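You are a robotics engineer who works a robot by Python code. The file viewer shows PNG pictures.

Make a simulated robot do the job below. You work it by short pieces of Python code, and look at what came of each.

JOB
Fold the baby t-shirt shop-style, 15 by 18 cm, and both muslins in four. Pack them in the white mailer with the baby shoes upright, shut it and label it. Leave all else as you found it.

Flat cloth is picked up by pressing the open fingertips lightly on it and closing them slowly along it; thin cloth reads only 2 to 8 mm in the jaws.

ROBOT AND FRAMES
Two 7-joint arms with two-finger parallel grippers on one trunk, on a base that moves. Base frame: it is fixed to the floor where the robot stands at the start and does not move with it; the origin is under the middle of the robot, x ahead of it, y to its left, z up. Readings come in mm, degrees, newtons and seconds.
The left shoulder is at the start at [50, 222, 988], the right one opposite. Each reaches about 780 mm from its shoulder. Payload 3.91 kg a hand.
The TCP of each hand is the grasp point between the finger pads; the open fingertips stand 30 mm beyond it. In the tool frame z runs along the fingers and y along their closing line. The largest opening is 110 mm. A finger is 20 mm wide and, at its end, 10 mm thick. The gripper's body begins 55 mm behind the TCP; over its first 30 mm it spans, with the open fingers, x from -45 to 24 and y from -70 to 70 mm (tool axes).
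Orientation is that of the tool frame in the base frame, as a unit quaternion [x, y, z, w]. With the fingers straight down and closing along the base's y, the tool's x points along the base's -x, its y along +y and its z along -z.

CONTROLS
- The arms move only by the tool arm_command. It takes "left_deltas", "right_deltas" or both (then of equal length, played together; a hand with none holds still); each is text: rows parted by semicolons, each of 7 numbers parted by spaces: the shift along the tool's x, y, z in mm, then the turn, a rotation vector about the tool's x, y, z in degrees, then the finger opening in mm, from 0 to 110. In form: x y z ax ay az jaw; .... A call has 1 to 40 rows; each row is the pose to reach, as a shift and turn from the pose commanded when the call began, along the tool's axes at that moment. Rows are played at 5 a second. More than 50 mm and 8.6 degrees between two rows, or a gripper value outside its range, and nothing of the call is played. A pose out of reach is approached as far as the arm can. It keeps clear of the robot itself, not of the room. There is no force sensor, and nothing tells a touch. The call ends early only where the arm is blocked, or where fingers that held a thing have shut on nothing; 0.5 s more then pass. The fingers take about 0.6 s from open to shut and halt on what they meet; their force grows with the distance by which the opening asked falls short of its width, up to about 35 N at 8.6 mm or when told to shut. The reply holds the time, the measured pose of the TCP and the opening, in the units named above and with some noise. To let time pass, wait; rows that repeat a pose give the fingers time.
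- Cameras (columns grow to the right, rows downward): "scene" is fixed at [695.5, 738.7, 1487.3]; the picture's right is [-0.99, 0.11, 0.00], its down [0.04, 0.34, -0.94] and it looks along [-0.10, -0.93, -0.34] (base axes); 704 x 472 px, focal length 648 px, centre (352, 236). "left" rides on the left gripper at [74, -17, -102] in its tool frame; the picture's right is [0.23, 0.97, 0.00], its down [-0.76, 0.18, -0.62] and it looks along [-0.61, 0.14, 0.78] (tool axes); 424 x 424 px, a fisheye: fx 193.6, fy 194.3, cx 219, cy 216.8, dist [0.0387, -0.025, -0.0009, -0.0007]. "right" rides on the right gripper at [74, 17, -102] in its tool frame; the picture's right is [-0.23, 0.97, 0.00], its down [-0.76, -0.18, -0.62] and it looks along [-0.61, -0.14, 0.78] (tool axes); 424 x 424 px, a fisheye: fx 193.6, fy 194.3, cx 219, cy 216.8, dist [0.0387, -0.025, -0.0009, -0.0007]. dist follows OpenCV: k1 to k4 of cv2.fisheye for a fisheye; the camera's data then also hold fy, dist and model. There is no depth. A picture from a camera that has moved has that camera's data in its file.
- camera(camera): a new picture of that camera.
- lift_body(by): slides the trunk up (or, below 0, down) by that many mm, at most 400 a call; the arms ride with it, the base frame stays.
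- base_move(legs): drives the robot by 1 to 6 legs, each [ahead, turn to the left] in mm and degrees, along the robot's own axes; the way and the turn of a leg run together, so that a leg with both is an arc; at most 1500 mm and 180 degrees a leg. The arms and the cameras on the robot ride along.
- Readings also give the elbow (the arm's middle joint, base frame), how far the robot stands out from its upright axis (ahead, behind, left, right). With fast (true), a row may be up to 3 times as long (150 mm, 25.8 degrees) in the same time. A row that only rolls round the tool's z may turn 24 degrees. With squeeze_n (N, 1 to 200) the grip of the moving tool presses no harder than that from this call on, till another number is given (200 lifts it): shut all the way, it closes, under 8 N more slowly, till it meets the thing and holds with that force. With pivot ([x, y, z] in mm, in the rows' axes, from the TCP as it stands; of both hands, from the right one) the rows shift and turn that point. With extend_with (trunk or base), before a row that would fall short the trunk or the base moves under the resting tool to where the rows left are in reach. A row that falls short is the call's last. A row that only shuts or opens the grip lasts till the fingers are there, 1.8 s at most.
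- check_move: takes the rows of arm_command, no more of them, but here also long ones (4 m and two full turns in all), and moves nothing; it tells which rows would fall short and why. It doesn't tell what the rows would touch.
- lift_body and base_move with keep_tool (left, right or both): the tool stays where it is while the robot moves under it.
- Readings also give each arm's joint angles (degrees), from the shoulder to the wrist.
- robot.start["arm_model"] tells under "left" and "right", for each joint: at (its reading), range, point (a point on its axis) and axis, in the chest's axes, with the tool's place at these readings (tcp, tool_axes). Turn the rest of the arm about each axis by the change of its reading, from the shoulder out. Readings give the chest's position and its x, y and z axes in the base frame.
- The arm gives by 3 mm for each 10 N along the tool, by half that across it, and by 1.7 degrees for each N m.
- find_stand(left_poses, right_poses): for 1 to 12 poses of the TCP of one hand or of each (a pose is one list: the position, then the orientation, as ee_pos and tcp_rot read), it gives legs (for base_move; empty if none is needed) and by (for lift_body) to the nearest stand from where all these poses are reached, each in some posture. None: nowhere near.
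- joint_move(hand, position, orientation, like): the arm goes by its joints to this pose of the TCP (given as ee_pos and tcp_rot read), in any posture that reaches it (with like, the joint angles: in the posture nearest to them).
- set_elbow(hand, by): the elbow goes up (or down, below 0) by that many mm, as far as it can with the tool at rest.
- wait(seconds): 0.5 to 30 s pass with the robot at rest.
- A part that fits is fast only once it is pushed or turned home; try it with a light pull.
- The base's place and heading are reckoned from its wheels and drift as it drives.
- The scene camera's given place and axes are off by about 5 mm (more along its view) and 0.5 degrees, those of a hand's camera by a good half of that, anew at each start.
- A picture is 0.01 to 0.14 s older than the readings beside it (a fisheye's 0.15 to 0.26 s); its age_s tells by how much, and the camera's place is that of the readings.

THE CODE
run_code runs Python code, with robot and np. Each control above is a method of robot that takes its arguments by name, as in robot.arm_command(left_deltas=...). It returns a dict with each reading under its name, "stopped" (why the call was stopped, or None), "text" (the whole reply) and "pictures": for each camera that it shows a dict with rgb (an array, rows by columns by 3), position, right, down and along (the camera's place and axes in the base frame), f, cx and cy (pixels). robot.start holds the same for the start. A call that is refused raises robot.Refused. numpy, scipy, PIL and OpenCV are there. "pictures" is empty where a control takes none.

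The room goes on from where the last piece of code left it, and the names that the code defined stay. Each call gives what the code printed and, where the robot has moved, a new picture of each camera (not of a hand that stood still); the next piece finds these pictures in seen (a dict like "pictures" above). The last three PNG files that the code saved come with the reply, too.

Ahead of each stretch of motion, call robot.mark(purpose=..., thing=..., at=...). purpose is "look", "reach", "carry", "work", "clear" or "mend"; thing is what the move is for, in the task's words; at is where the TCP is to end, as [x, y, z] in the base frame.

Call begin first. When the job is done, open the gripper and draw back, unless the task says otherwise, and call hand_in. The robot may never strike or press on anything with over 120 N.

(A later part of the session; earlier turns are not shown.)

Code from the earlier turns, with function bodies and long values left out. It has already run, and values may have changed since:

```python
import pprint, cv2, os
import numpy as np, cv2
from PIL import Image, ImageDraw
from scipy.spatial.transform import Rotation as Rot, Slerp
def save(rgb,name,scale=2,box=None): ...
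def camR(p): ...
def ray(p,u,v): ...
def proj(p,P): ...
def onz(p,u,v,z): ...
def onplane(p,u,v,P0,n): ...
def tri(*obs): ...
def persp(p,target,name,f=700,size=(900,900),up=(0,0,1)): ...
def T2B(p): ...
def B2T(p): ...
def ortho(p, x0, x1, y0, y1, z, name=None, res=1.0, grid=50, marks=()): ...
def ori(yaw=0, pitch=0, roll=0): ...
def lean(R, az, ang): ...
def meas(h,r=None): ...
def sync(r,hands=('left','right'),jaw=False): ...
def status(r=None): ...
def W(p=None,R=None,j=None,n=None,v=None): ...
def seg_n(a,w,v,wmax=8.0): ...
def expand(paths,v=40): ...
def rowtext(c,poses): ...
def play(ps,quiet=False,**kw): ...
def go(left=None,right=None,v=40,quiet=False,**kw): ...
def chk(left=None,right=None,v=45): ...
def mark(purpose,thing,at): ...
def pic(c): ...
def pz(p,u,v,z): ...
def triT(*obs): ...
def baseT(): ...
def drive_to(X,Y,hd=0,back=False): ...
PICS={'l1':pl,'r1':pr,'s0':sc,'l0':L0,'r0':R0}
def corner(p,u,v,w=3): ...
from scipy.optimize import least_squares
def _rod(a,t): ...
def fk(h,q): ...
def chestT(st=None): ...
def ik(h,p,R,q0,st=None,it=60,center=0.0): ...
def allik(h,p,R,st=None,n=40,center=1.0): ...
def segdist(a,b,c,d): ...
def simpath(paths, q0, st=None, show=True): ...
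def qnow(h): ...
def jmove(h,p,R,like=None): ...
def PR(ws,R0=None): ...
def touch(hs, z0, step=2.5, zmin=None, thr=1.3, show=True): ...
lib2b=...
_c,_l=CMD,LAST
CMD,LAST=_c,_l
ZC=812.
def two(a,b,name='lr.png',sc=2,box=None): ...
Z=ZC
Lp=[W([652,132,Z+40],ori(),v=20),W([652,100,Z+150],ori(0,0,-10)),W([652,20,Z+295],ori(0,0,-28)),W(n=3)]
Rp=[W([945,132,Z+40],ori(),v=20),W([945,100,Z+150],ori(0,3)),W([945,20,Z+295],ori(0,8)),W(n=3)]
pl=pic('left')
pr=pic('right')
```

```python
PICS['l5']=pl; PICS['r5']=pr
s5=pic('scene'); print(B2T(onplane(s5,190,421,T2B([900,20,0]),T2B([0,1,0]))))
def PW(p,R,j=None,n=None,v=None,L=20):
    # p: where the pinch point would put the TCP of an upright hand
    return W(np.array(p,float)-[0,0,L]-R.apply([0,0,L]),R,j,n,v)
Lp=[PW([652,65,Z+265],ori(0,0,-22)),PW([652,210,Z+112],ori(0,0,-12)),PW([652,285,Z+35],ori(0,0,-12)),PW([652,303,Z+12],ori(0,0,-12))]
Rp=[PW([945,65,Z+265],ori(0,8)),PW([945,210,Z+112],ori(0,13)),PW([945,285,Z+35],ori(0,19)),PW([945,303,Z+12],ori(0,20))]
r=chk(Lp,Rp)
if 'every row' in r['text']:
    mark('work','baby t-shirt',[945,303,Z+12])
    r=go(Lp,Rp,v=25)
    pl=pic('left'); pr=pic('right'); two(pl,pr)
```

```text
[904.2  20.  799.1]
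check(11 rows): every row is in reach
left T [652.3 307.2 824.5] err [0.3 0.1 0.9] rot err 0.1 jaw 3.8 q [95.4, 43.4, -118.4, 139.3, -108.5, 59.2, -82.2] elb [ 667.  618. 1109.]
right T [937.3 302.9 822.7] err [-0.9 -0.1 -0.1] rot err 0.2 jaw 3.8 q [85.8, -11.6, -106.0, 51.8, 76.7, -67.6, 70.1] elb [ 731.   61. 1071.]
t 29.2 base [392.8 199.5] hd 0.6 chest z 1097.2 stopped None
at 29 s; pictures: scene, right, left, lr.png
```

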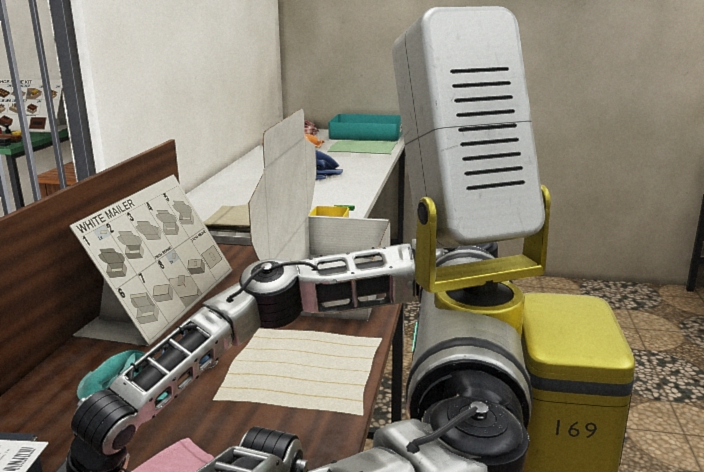

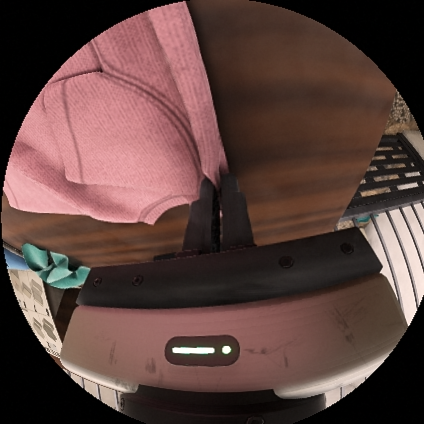

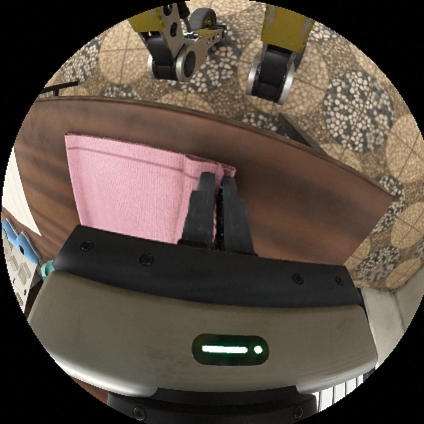

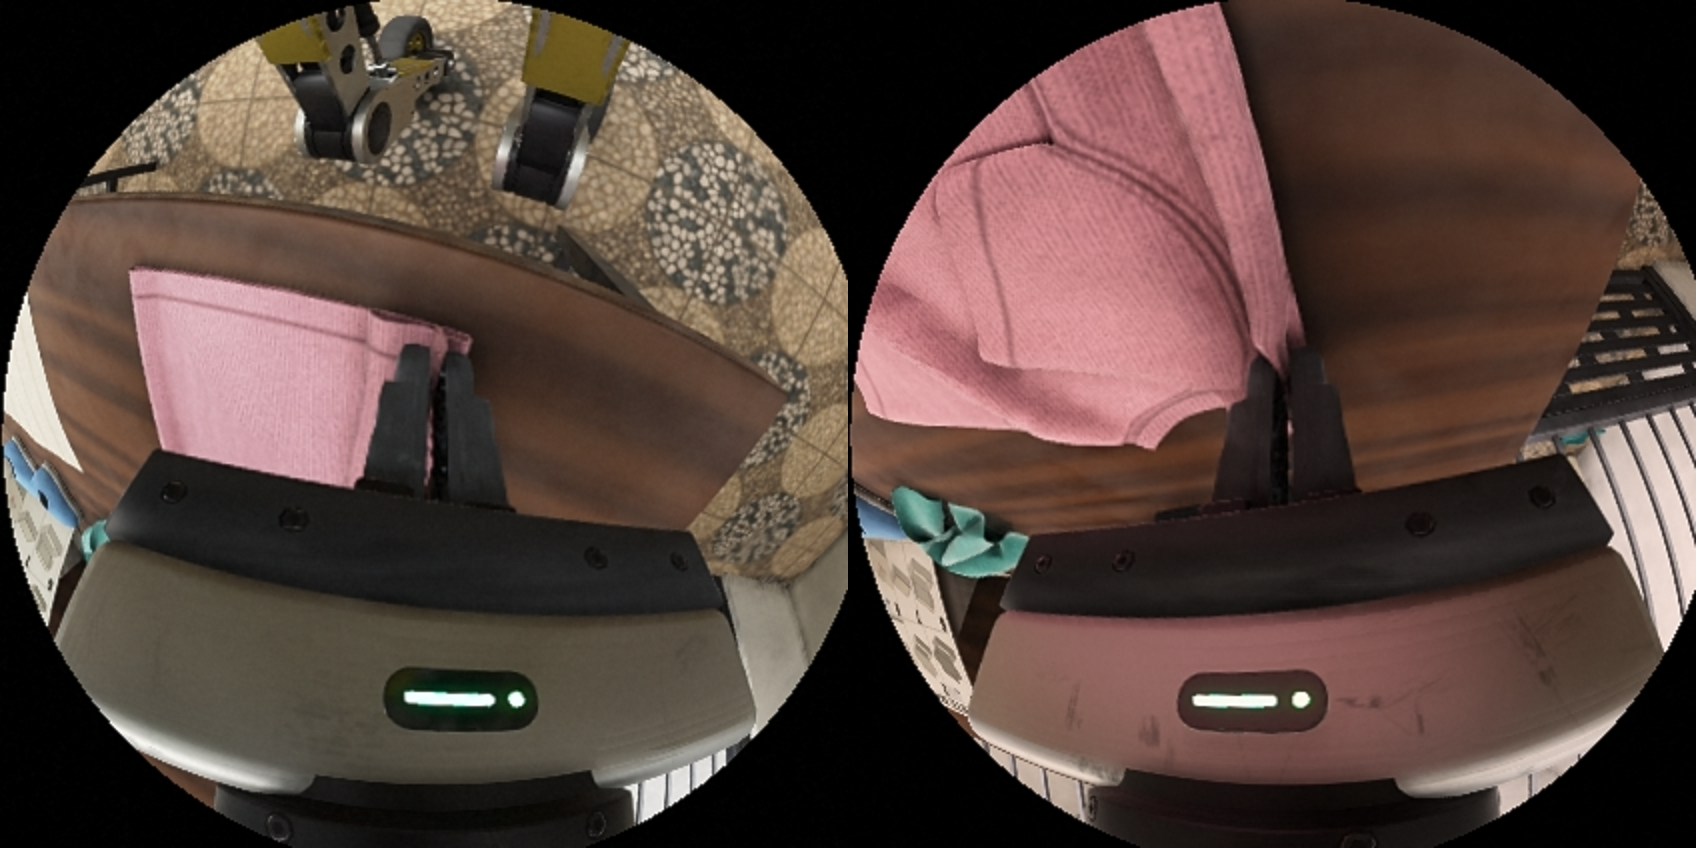

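```python
mark('clear','baby t-shirt',[930,303,Z+60])
Lp=[W(j=22,n=3),PW([652,306,Z+55],ori(0,0,-10),j=30),W([680,170,Z+140],ori(),44)]
Rp=[W(j=22,n=3),PW([940,306,Z+55],ori(0,18),j=30),W([900,120,Z+160],ori(),44)]
r=go(Lp,Rp,v=35)
pl=pic('left'); pr=pic('right'); PICS['l6']=pl; PICS['r6']=pr
a=ortho(pl,580,1030,-50,380,790,'a.png',res=0.6); b=ortho(pr,580,1030,-50,380,790,'b.png',res=0.6)
Image.fromarray(np.hstack([a,b])).save('o.png'); os.remove('a.png'); os.remove('b.png')
```

```text
left T [680.1 169.7 953.1] err [ 0.1 -0.3  1.1] rot err 0.2 jaw 44.6 q [110.3, 8.5, -97.7, 114.2, -73.4, 77.8, -78.0] elb [ 721.  451. 1197.]
right T [899.5 119.4 972.3] err [-0.5 -0.6  0.3] rot err 0.2 jaw 45.1 q [101.1, 21.8, -94.5, 78.1, 100.2, -91.7, 56.5] elb [ 725. -110. 1150.]
t 37.6 base [392.8 199.5] hd 0.6 chest z 1097.1 stopped None
at 38 s; pictures: scene, right, left, o.png
```

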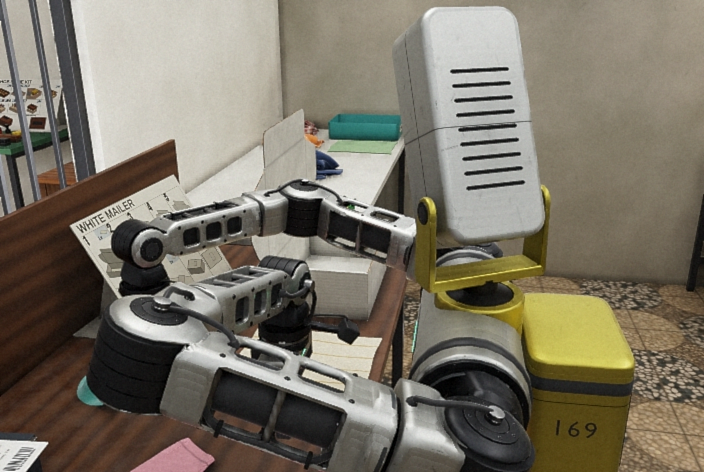

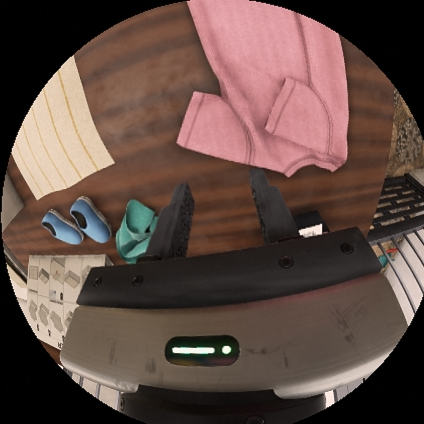

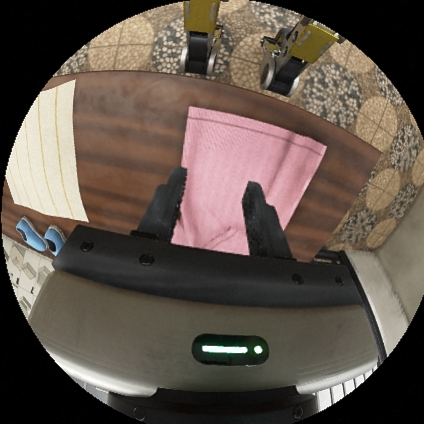

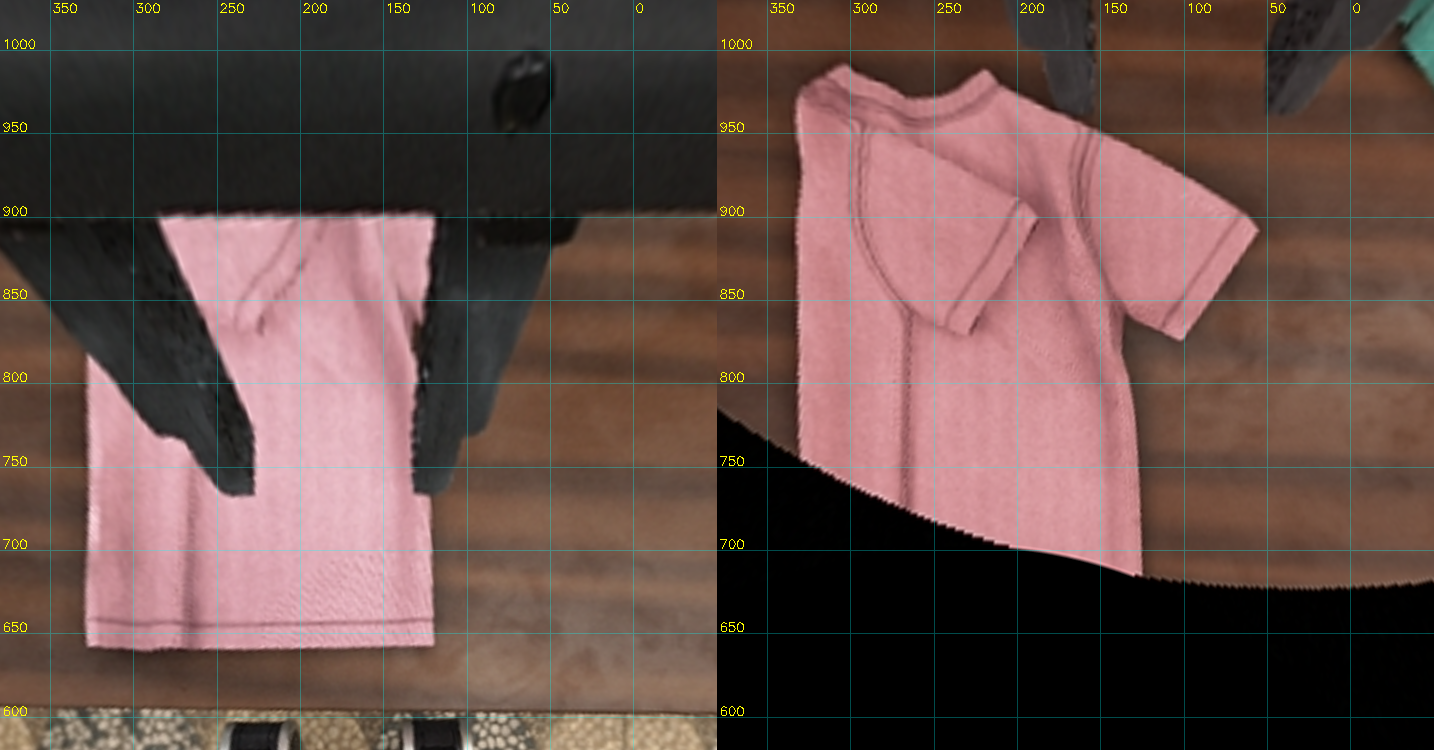

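```python
print(pr.keys())
# fingertip check
for h,p in (('left',pl),('right',pr)):
    P,R=meas(h); w=LAST['r'][h+'_gripper_width']
    im=cv2.resize(np.asarray(p['rgb']).astype(np.uint8)[130:260,120:320],None,fx=5,fy=5,interpolation=cv2.INTER_CUBIC)
    for zz,col in ((30,(255,0,0)),(24,(0,255,0)),(0,(0,255,255))):
        for sx in (-10,10):
            for y in (w/2,w/2+10,-w/2,-w/2-10):
                u,v=proj(p,T2B(P+R.apply([sx,y,zz]))); cv2.circle(im,(int((u-120+.5)*5),int((v-130+.5)*5)),3,col,-1)
    Image.fromarray(im).save(h+'_tip.png')
mc=[[615,-63],[894,-62],[899,-341],[617,-340]]
tiles=[];OBS=[]
for k,p in PICS.items():
    if k in('s0','l0','r0'): continue
    row=[]
    for i,c in enumerate(mc):
        u,v=proj(p,T2B([*c,789]))
        ok=np.hypot(u-219,v-216.8)<205 and 8<u<416 and 8<v<416
        t=np.zeros((100,100,3),np.uint8)
        if ok:
            try:
                cu,cv=corner(p,u,v,4)
                t=cv2.resize(cv2.getRectSubPix(np.asarray(p['rgb']).astype(np.uint8),(20,20),(cu,cv)),(100,100),interpolation=cv2.INTER_CUBIC); cv2.circle(t,(50,50),2,(255,0,0),-1)
                OBS.append((k,i,cu,cv)); cv2.putText(t,'%s %d %.1f'%(k,i,np.hypot(cu-u,cv-v)),(2,10),0,.4,(0,255,0))
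            except Exception as e: pass
        row.append(t)
    tiles.append(np.vstack(row))
Image.fromarray(np.hstack(tiles)).save('t.png')
```

```text
dict_keys(['position', 'right', 'down', 'along', 'f', 'cx', 'cy', 'fy', 'dist', 'model', 'age_s', 'rgb'])
at 38 s; pictures: left_tip.png, right_tip.png, t.png
```

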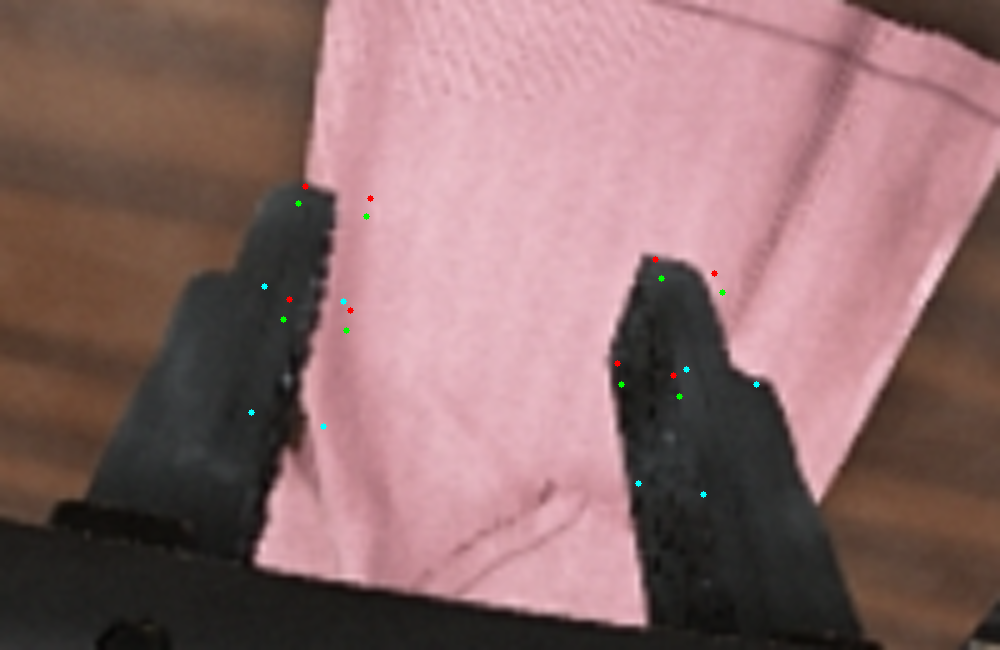

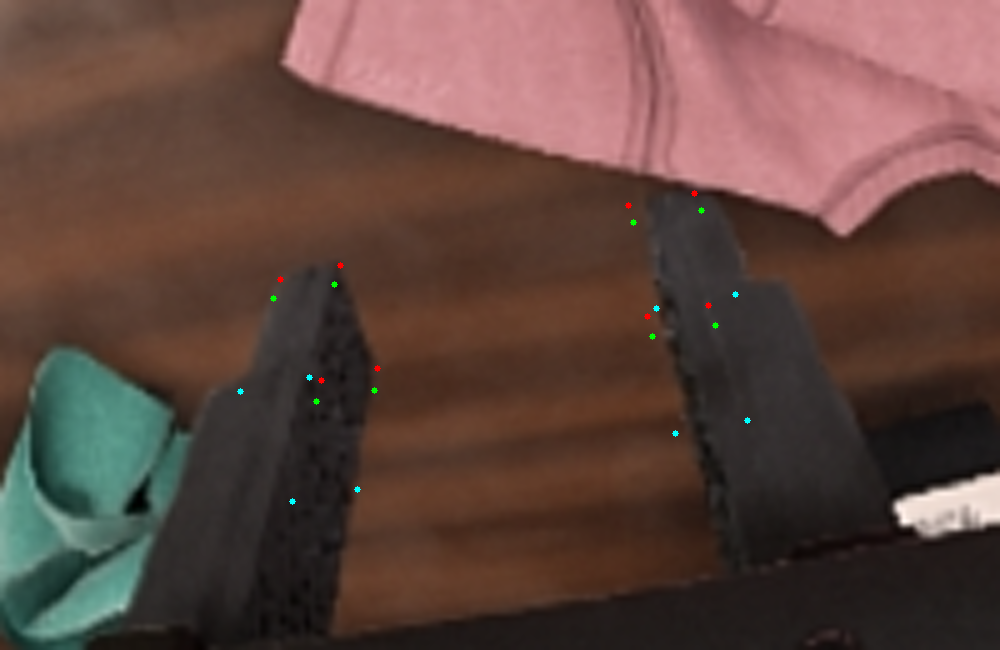

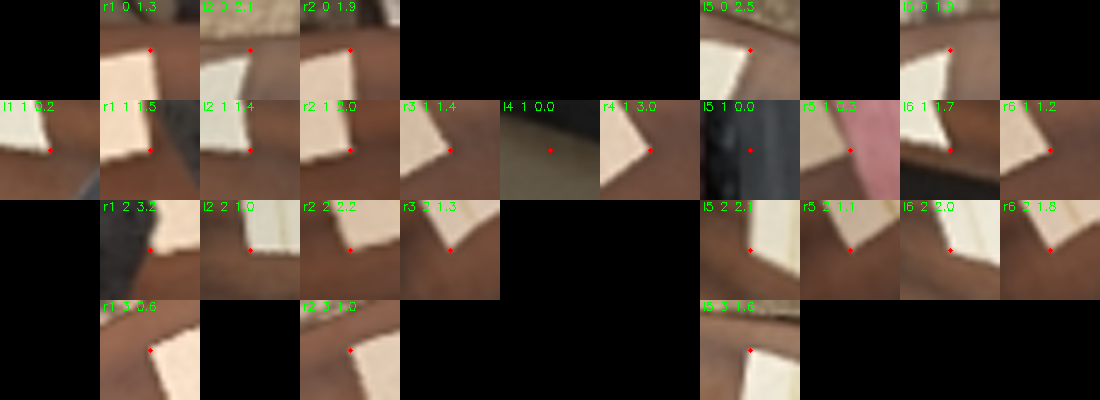

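```python
bad={('l4',1),('l5',1),('r5',1),('r1',2)}
OB=[o for o in OBS if (o[0],o[1]) not in bad]+[('l1',0,92.4,49.2)]
TIPS=[]
for h,p,ls in (('left',pl,[(10,-1,186.5,168.5),(10,1,248.1,180.5),(-10,1,241.7,200.5)]),('right',pr,[(10,-1,187.1,181.9),(-10,-1,194.7,203.5),(10,1,249.5,168.9)])):
    P,R=meas(h)
    for sx,sy,u,v in ls: TIPS.append((h,p,P,R,LAST['r'][h+'_gripper_width'],sx,sy,u,v))
def corr(p,x):
    R=camR(p); q=dict(p); q['position']=np.array(p['position'])+R@x[:3]; R2=R@Rot.from_rotvec(np.radians(x[3:6])).as_matrix()
    q['right'],q['down'],q['along']=R2.T; return q
def resid(x):
    X={'l':x[:6],'r':x[6:12]}; pts=x[12:20].reshape(4,2); z=x[20]; d=x[21]; out=[]
    for k,i,u,v in OB: out+=list((proj(corr(PICS[k],X[k[0]]),T2B([*pts[i],z]))-[u,v])/0.6)
    for h,p,P,R,w,sx,sy,u,v in TIPS: out+=list((proj(corr(p,X[h[0]]),T2B(P+R.apply([sx,sy*(w/2+d),30])))-[u,v])/0.8)
    for k in 'lr': out+=list(X[k][:3]/3)+list(X[k][3:]/0.35)
    return np.array(out)
x0=np.r_[np.zeros(12),np.array(mc,float).ravel(),787,1]
sol=least_squares(resid,x0,loss='soft_l1'); x=sol.x
np.set_printoptions(precision=2); print(x[:6],x[6:12],x[12:20],x[20:], np.sqrt(np.mean(sol.fun**2)))
print(np.sqrt(np.diag(np.linalg.inv(sol.jac.T@sol.jac))))
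np.set_printoptions(precision=1)
CAL={'left':x[:6].copy(),'right':x[6:12].copy()}
def pic(c):
    p=robot.camera(camera=c)['pictures'][c]
    return corr(p,CAL[c]) if c in CAL else p
def ortho2(ps,x0,x1,y0,y1,z,res=0.6,name='o.png',grid=50,marks=()):
    ims=[ortho(p,x0,x1,y0,y1,z,'/tmp/_a.png',res=res,grid=grid,marks=marks) for p in ps]
    Image.fromarray(np.hstack(ims)).save(name)
pl=pic('left'); pr=pic('right')
ortho2([pl,pr],600,1020,20,360,787,res=0.5,grid=25)
```

```text
[ 3.65  0.34  0.97 -0.14 -0.16  0.2 ] [-1.31  0.5  -0.13 -0.11 -0.03  0.1 ] [ 611.79  -62.56  895.07  -65.01  897.34 -346.37  615.   -343.71] [783.98   1.79] 0.7368475751881409
[0.68 0.76 1.76 0.18 0.18 0.17 0.68 0.78 2.09 0.21 0.2  0.16 1.19 1.1
 1.37 1.28 2.09 2.22 1.74 1.58 2.05 0.4 ]
at 38 s; pictures: _a.png, o.png
```

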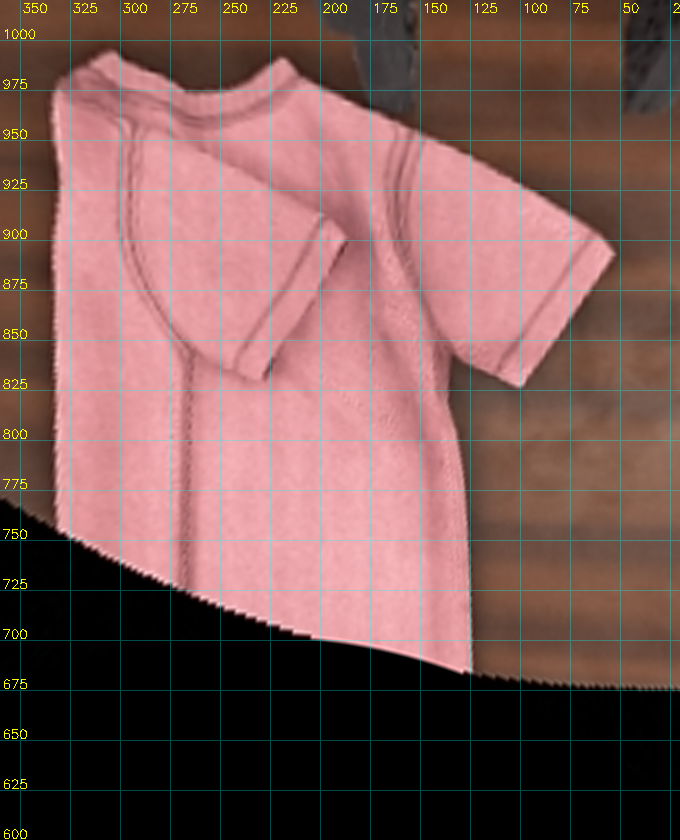

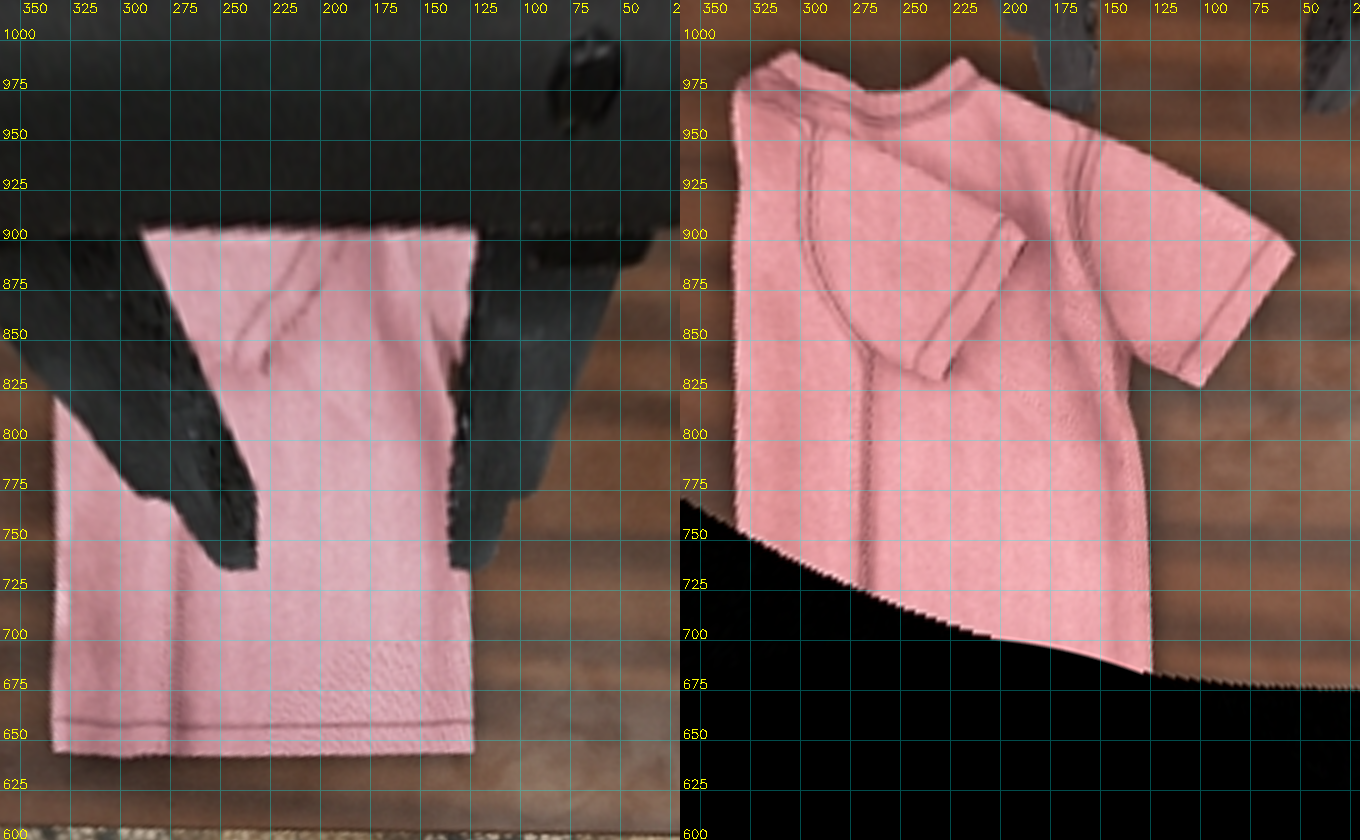

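```python
ZT=782.  # tip height when resting on one layer
def TW(p,R,j=None,n=None,v=None):
    # p: fingertip centre, z given above the table
    return W(np.array([p[0],p[1],ZT+p[2]],float)-R.apply([0,0,30]),R,j,n,v)
mark('reach','baby t-shirt',[884,80,810])
O=ori()
Lp=[TW([658,144,25],O,25),TW([658,144,5],O,v=12),TW([658,144,-2],O,n=2),W(n=1)]
Rp=[TW([884,80,25],O,25),TW([884,80,5],O,v=12),TW([884,80,-2],O,n=2),W(n=1)]
r=go(Lp,Rp)
pl0=pic('left'); pr0=pic('right')
mark('work','baby t-shirt',[884,80,810])
r=go([TW([658,156,-2],O,0,n=5),W(n=1)],[TW([884,80,-2],O,0,n=5),W(n=1)])
pl=pic('left'); pr=pic('right')
two(pl0,pr0,'a.png',sc=3,box=(90,80,350,280)); two(pl,pr,sc=3,box=(90,80,350,280))
```

```text
left T [658.1 143.7 812.5] err [ 0.1 -0.3  2.5] rot err 0.1 jaw 24.6 q [97.2, -3.1, -114.1, 110.3, -91.6, 64.6, -68.4] elb [ 736.  392. 1127.]
right T [884.1  79.6 812.1] err [ 0.1 -0.4  2.1] rot err 0.1 jaw 25.3 q [86.5, 28.5, -103.1, 84.4, 88.3, -75.0, 56.9] elb [ 716. -143. 1077.]
t 39.5 base [392.8 199.5] hd 0.6 chest z 1097.8 stopped None
left T [657.5 155.1 812.7] err [-0.5 -0.9  2.7] rot err 0.5 jaw 2.1 q [97.6, -0.9, -114.7, 112.9, -92.8, 63.9, -67.8] elb [ 737.  404. 1129.]
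right T [884.5  80.2 812.1] err [0.5 0.2 2.1] rot err 0.1 jaw 1.9 q [86.5, 28.3, -103.0, 84.2, 88.3, -75.1, 56.9] elb [ 717. -142. 1077.]
t 40.8 base [392.8 199.5] hd 0.6 chest z 1097.6 stopped None
at 41 s; pictures: scene, right, left, a.png, lr.png
```

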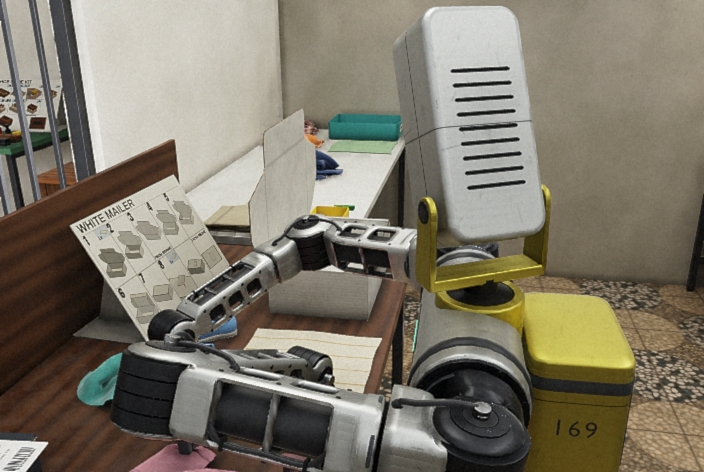

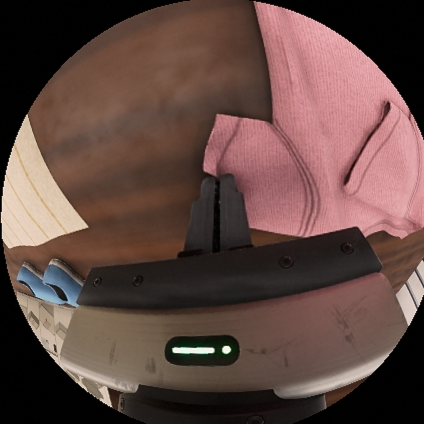

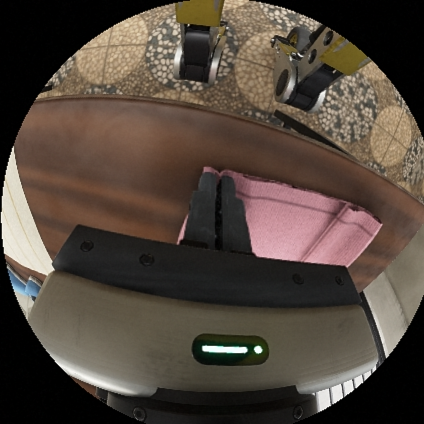

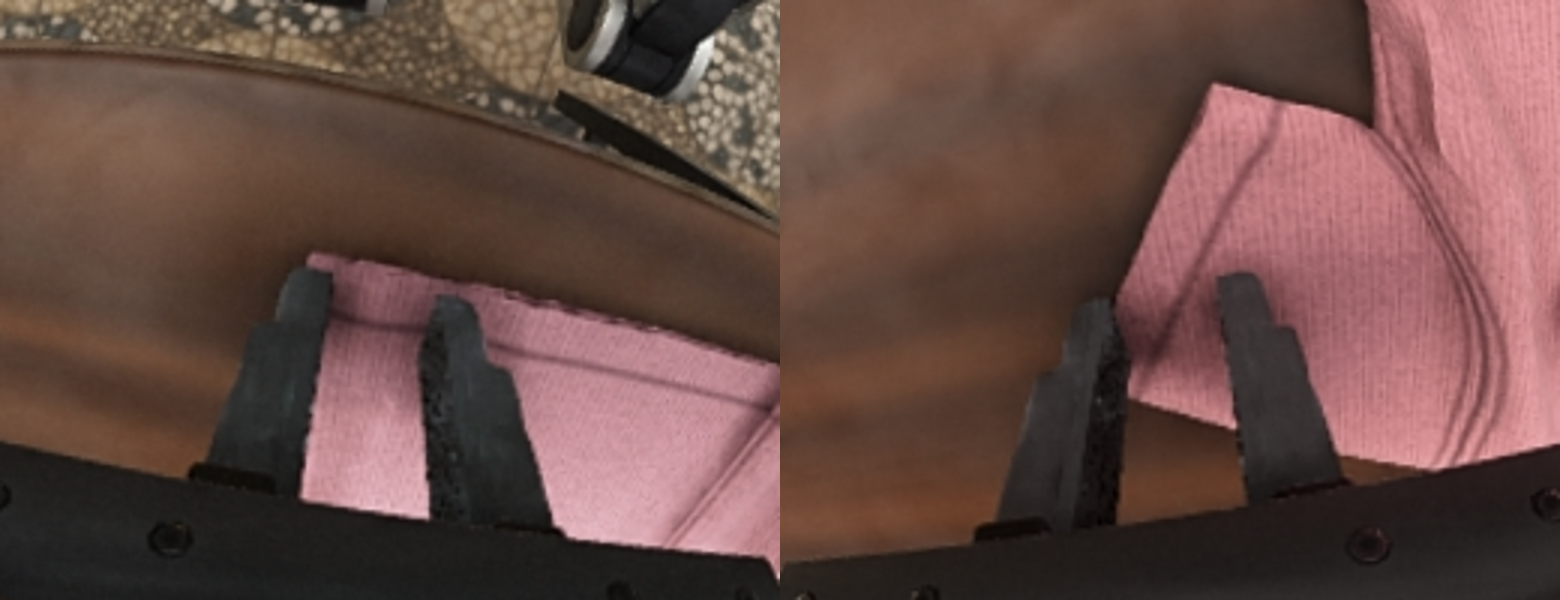

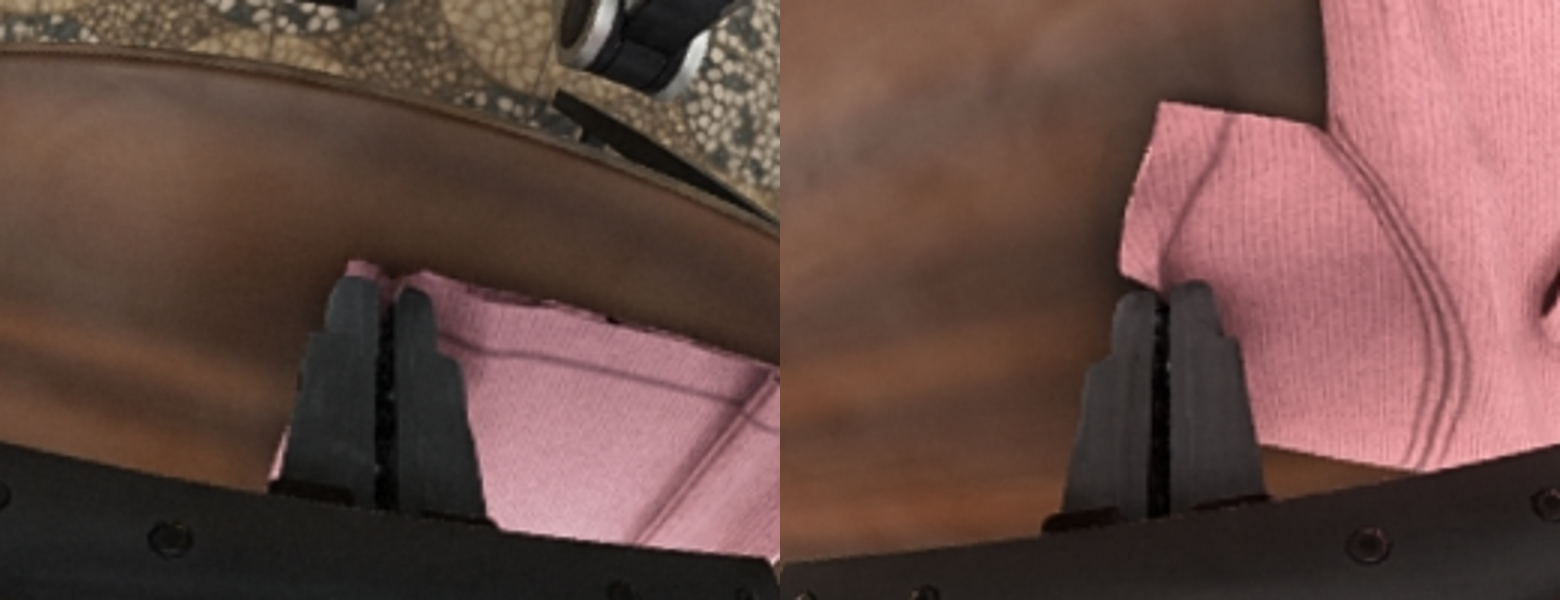

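```python
status()
L1=[TW([658,158,12],ori(0,0,-5),0),TW([658,166,24],ori(0,0,-15)),TW([658,176,27],ori(0,0,-26))]
R1=[TW([884,88,25],ori(),0),TW([884,115,66],ori(0,2)),TW([884,170,90],ori(0,5))]
L2=[TW([658,184,22],ori(0,0,-36)),TW([658,190,14],ori(0,0,-45))]
R2=[TW([884,228,66],ori(0,8,-5)),TW([884,264,20],ori(0,12,-10))]
r=chk(L1+L2,R1+R2)
mark('work','baby t-shirt',[884,264,830])
r=go(L1,R1,v=18)
pl=pic('left'); pr=pic('right'); two(pl,pr)
```

```text
left T [657.5 155.1 812.7] err [-0.5 -0.9  2.7] rot err 0.5 jaw 2.1 q [97.6, -0.9, -114.7, 112.9, -92.8, 63.9, -67.8] elb [ 737.  404. 1129.]
right T [884.5  80.2 812.1] err [0.5 0.2 2.1] rot err 0.1 jaw 1.9 q [86.5, 28.3, -103.0, 84.2, 88.3, -75.1, 56.9] elb [ 717. -142. 1077.]
t 40.8 base [392.8 199.5] hd 0.6 chest z 1097.6 stopped None
check(9 rows): every row is in reach
left T [657.6 189.1 837. ] err [-0.4 -0.   1. ] rot err 0.3 jaw 2.1 q [94.6, 24.9, -115.4, 131.0, -113.1, 45.1, -67.5] elb [ 716.  536. 1112.]
right T [880.9 170.2 902.4] err [-0.4  0.2  0.5] rot err 0.2 jaw 1.9 q [94.9, 17.1, -97.9, 84.4, 90.6, -82.1, 68.0] elb [ 735.  -87. 1120.]
t 43.2 base [392.8 199.5] hd 0.6 chest z 1098.0 stopped None
at 43 s; pictures: scene, right, left, lr.png
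```

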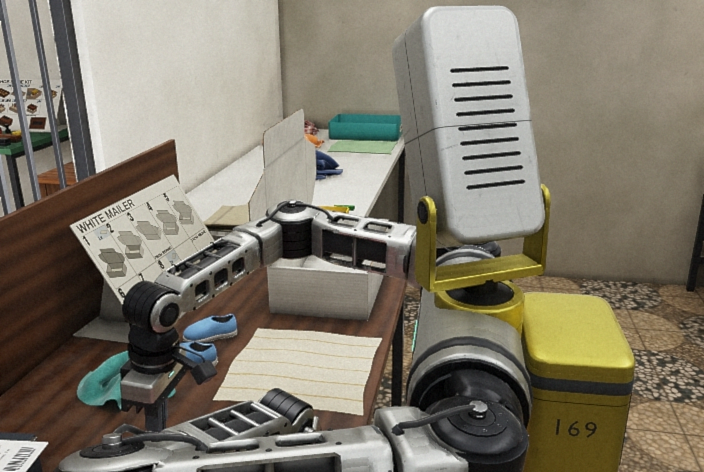

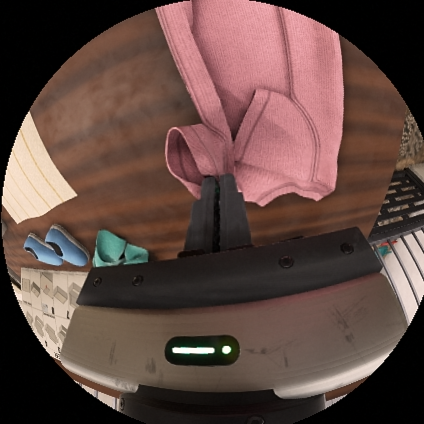

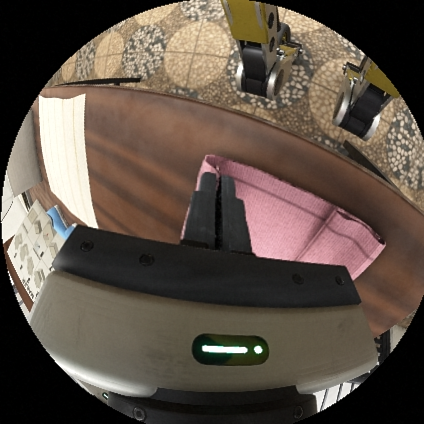

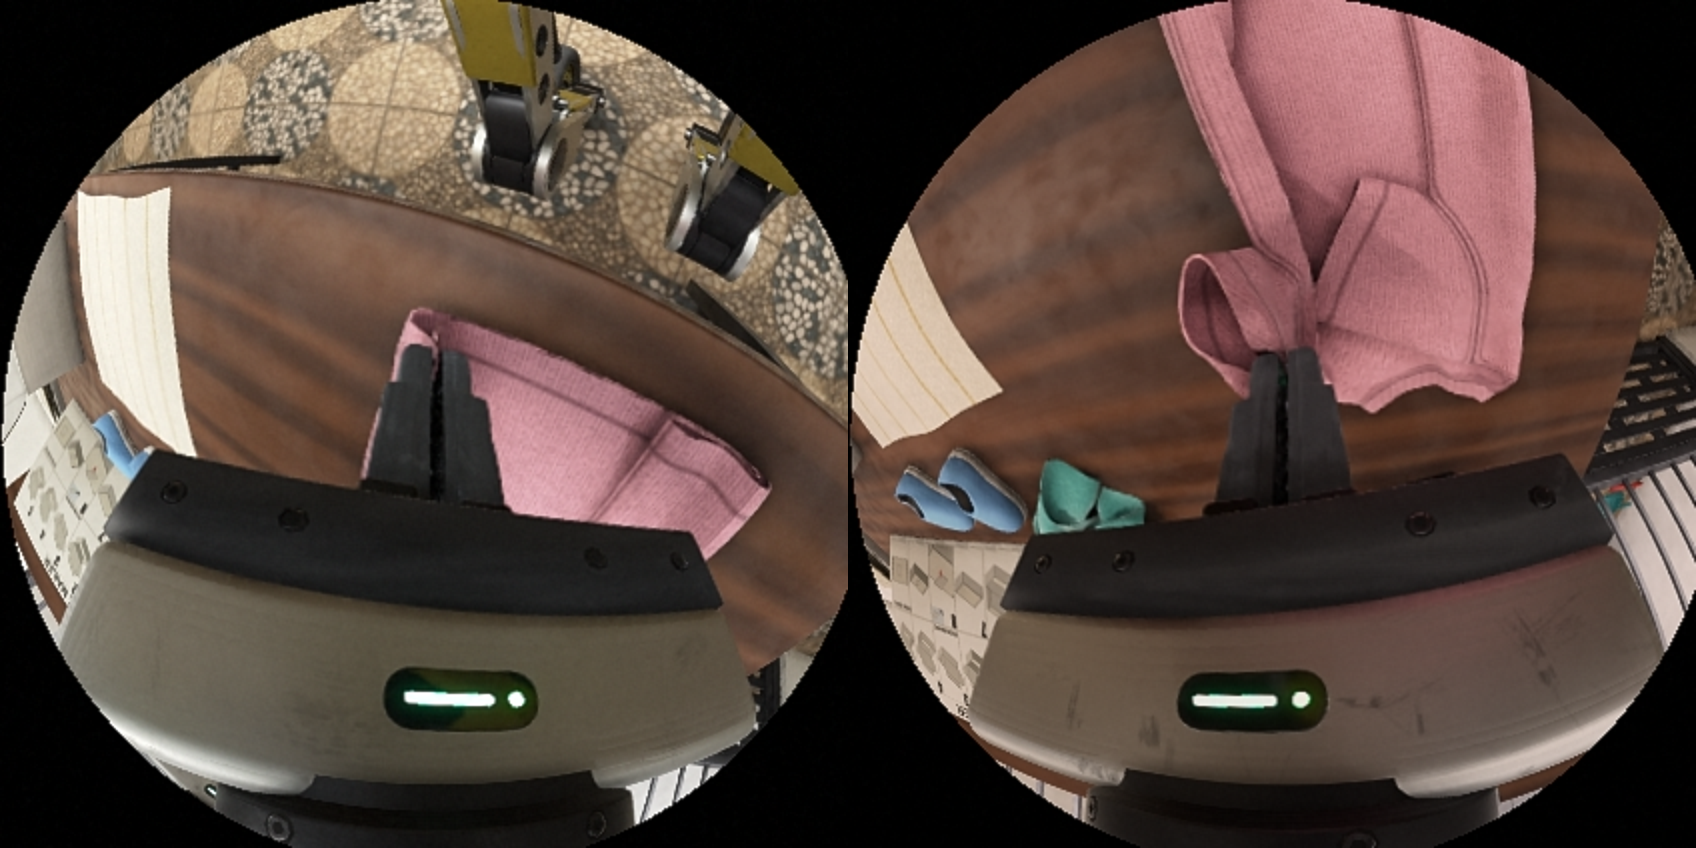

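```python
r=go(L2,R2,v=18)
pl=pic('left'); pr=pic('right'); two(pl,pr)
ortho2([pl,pr],600,1020,100,360,792,res=0.5,grid=25)
```

```text
left T [658.5 211.7 817.8] err [0.5 0.5 0.6] rot err 0.3 jaw 2.1 q [85.2, 41.6, -120.7, 132.5, -128.3, 24.2, -75.2] elb [ 671.  611. 1067.]
right T [877.3 269.4 830.7] err [-0.5  0.2 -0.2] rot err 0.1 jaw 1.9 q [88.9, -7.9, -106.2, 64.8, 81.5, -81.6, 76.7] elb [ 736.   42. 1086.]
t 45.4 base [392.8 199.5] hd 0.6 chest z 1096.8 stopped None
at 45 s; pictures: scene, right, left, lr.png, _a.png, o.png
```

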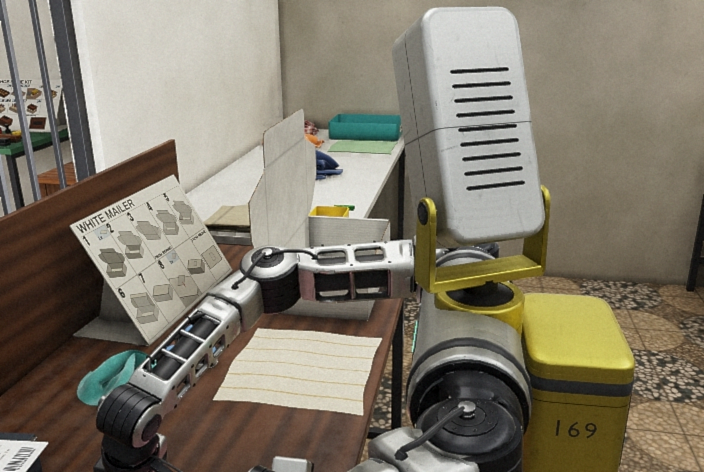

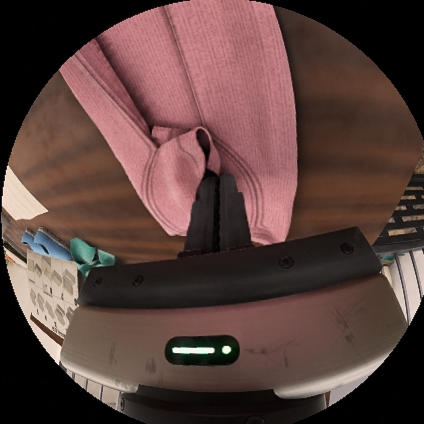

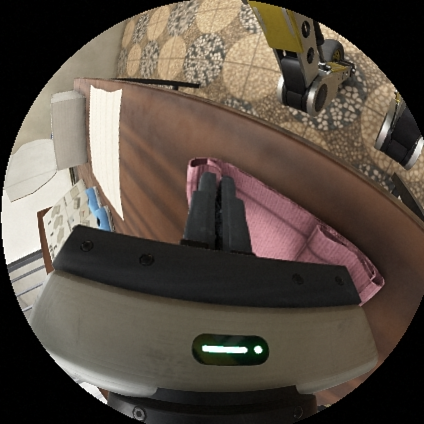

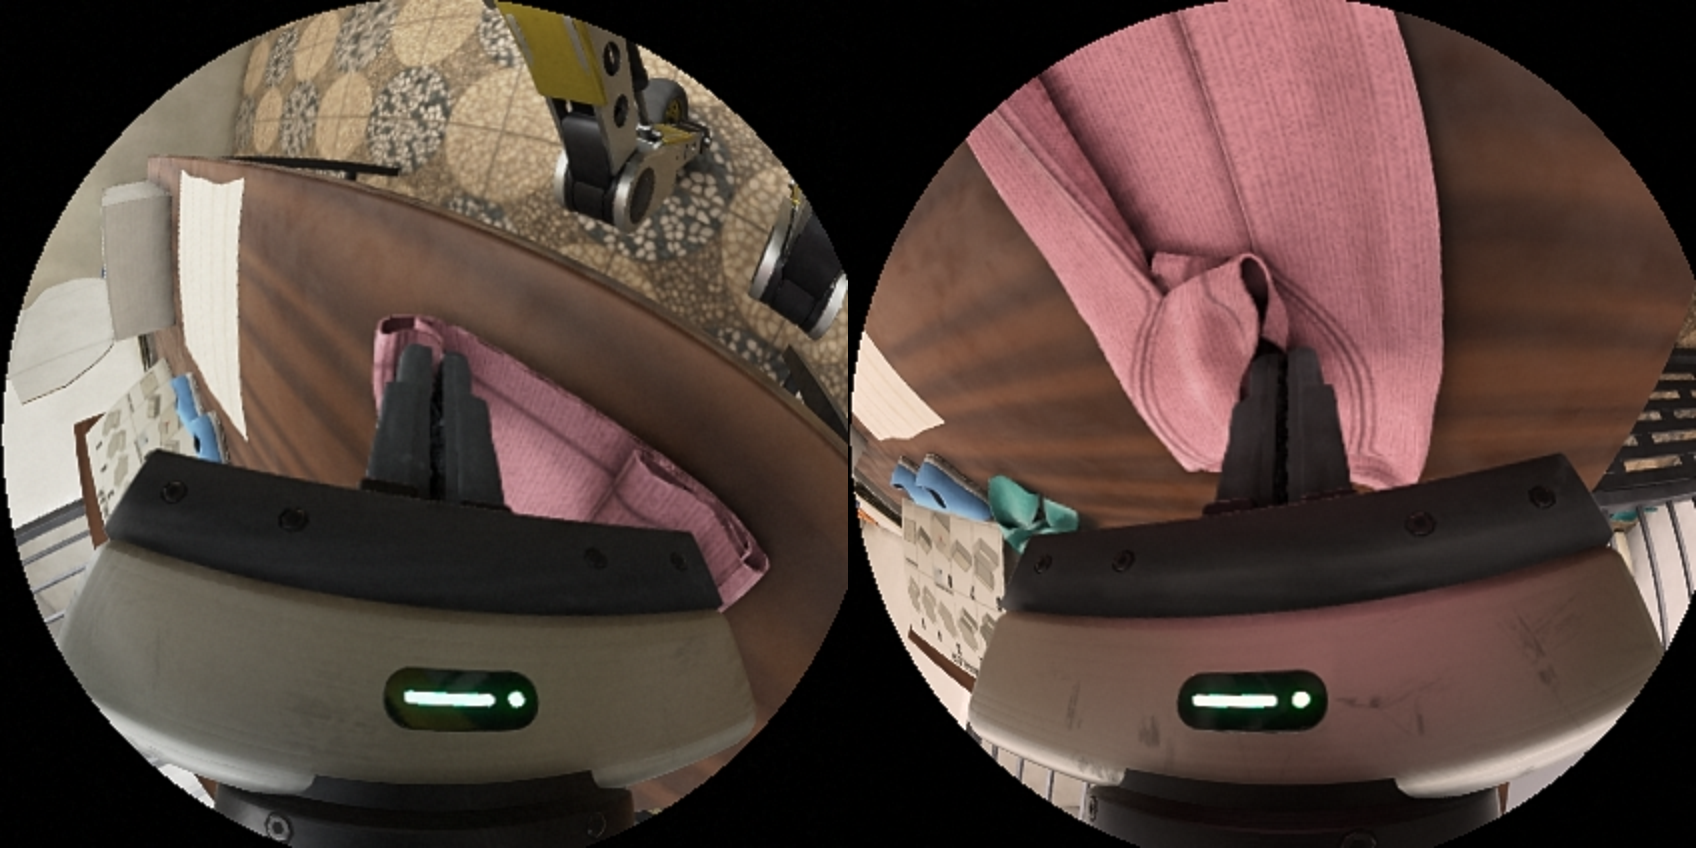

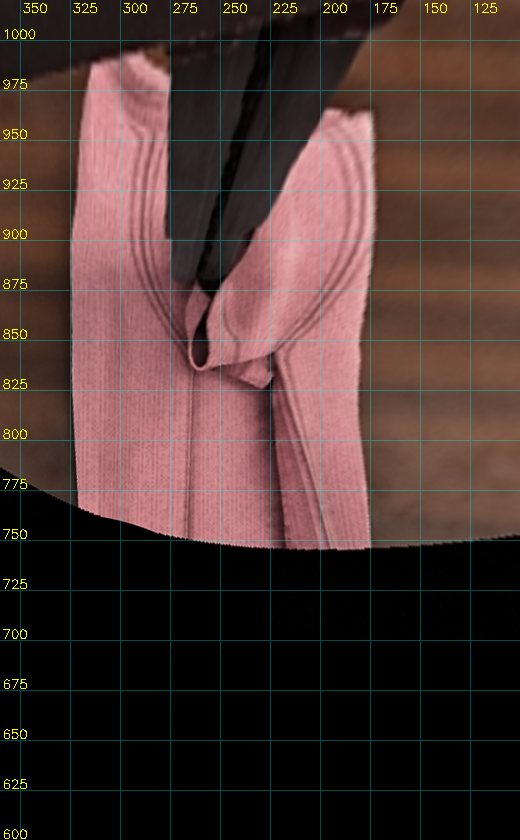

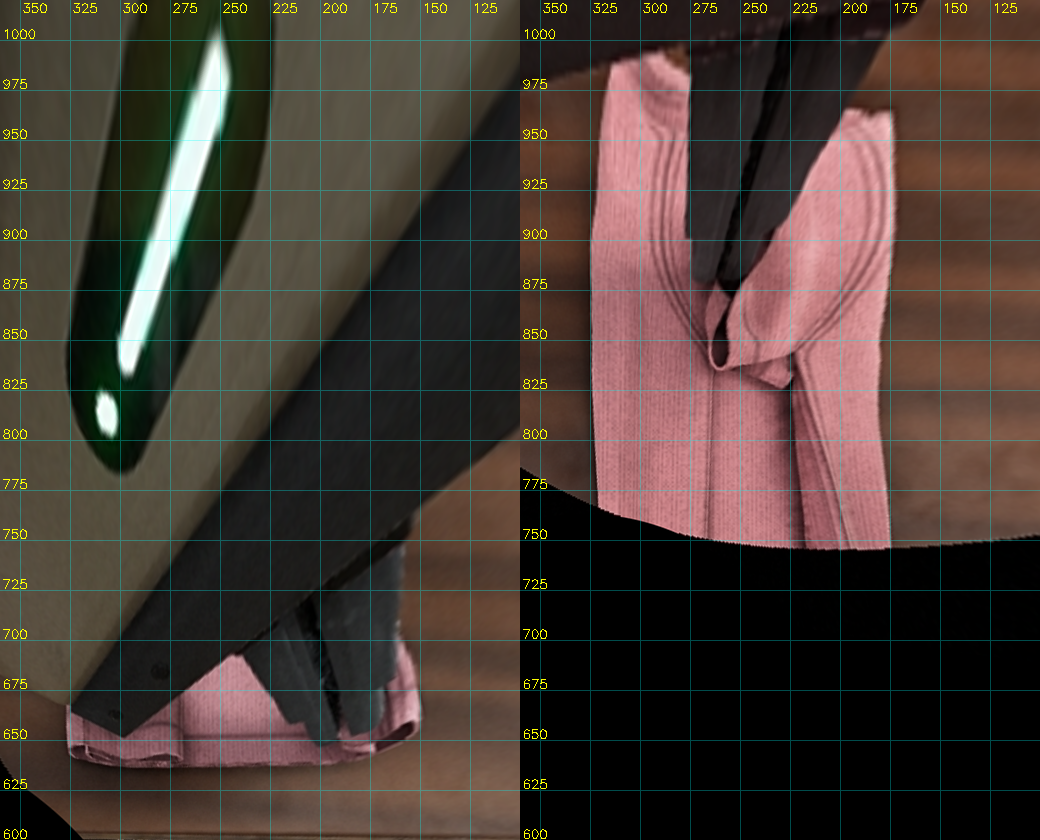

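```python
def ortho2(ps,x0,x1,y0,y1,z,res=0.6,name='o.png',grid=50,marks=()):
    ims=[ortho(p,x0,x1,y0,y1,z,'/tmp/_a.bmp',res=res,grid=grid,marks=marks) for p in ps]
    Image.fromarray(np.hstack(ims)).save(name)
La=[TW([658,207,14],ori(0,0,-45),0,v=10),W(j=18,n=3),TW([658,240,22],ori(0,0,-40),20,v=14),TW([665,255,70],ori(0,0,-20),30),W([690,250,ZC+150],ori(),40)]
Ra=[TW([884,268,20],ori(0,12,-10),0,v=10),W(j=18,n=3),TW([880,302,26],ori(0,16,-5),20,v=14),TW([884,300,75],ori(0,14,0),30),W([905,215,ZC+160],ori(),40)]
r=chk(La,Ra)
if 'every row' in r['text']:
    go(La[:1],Ra[:1],quiet=True)
    mark('clear','baby t-shirt',[905,215,ZC+160])
    r=go(La[1:],Ra[1:],v=35)
    pl=pic('left'); pr=pic('right'); two(pl,pr)
    ortho2([pl,pr],600,1020,100,380,792,res=0.5,grid=25)
```

```text
check(14 rows): every row is in reach
left T [689.9 249.9 963.1] err [-0.1 -0.1  1.1] rot err 0.2 jaw 40.2 q [123.0, 22.7, -109.2, 124.4, -66.6, 69.5, -88.5] elb [ 679.  523. 1246.]
right T [904.6 214.3 972.6] err [-0.4 -0.7  0.6] rot err 0.3 jaw 40.6 q [98.6, 4.7, -91.1, 63.0, 98.1, -93.4, 59.0] elb [ 740.  -22. 1142.]
t 54.8 base [392.8 199.5] hd 0.6 chest z 1097.9 stopped None
at 55 s; pictures: scene, right, left, lr.png, o.png
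```

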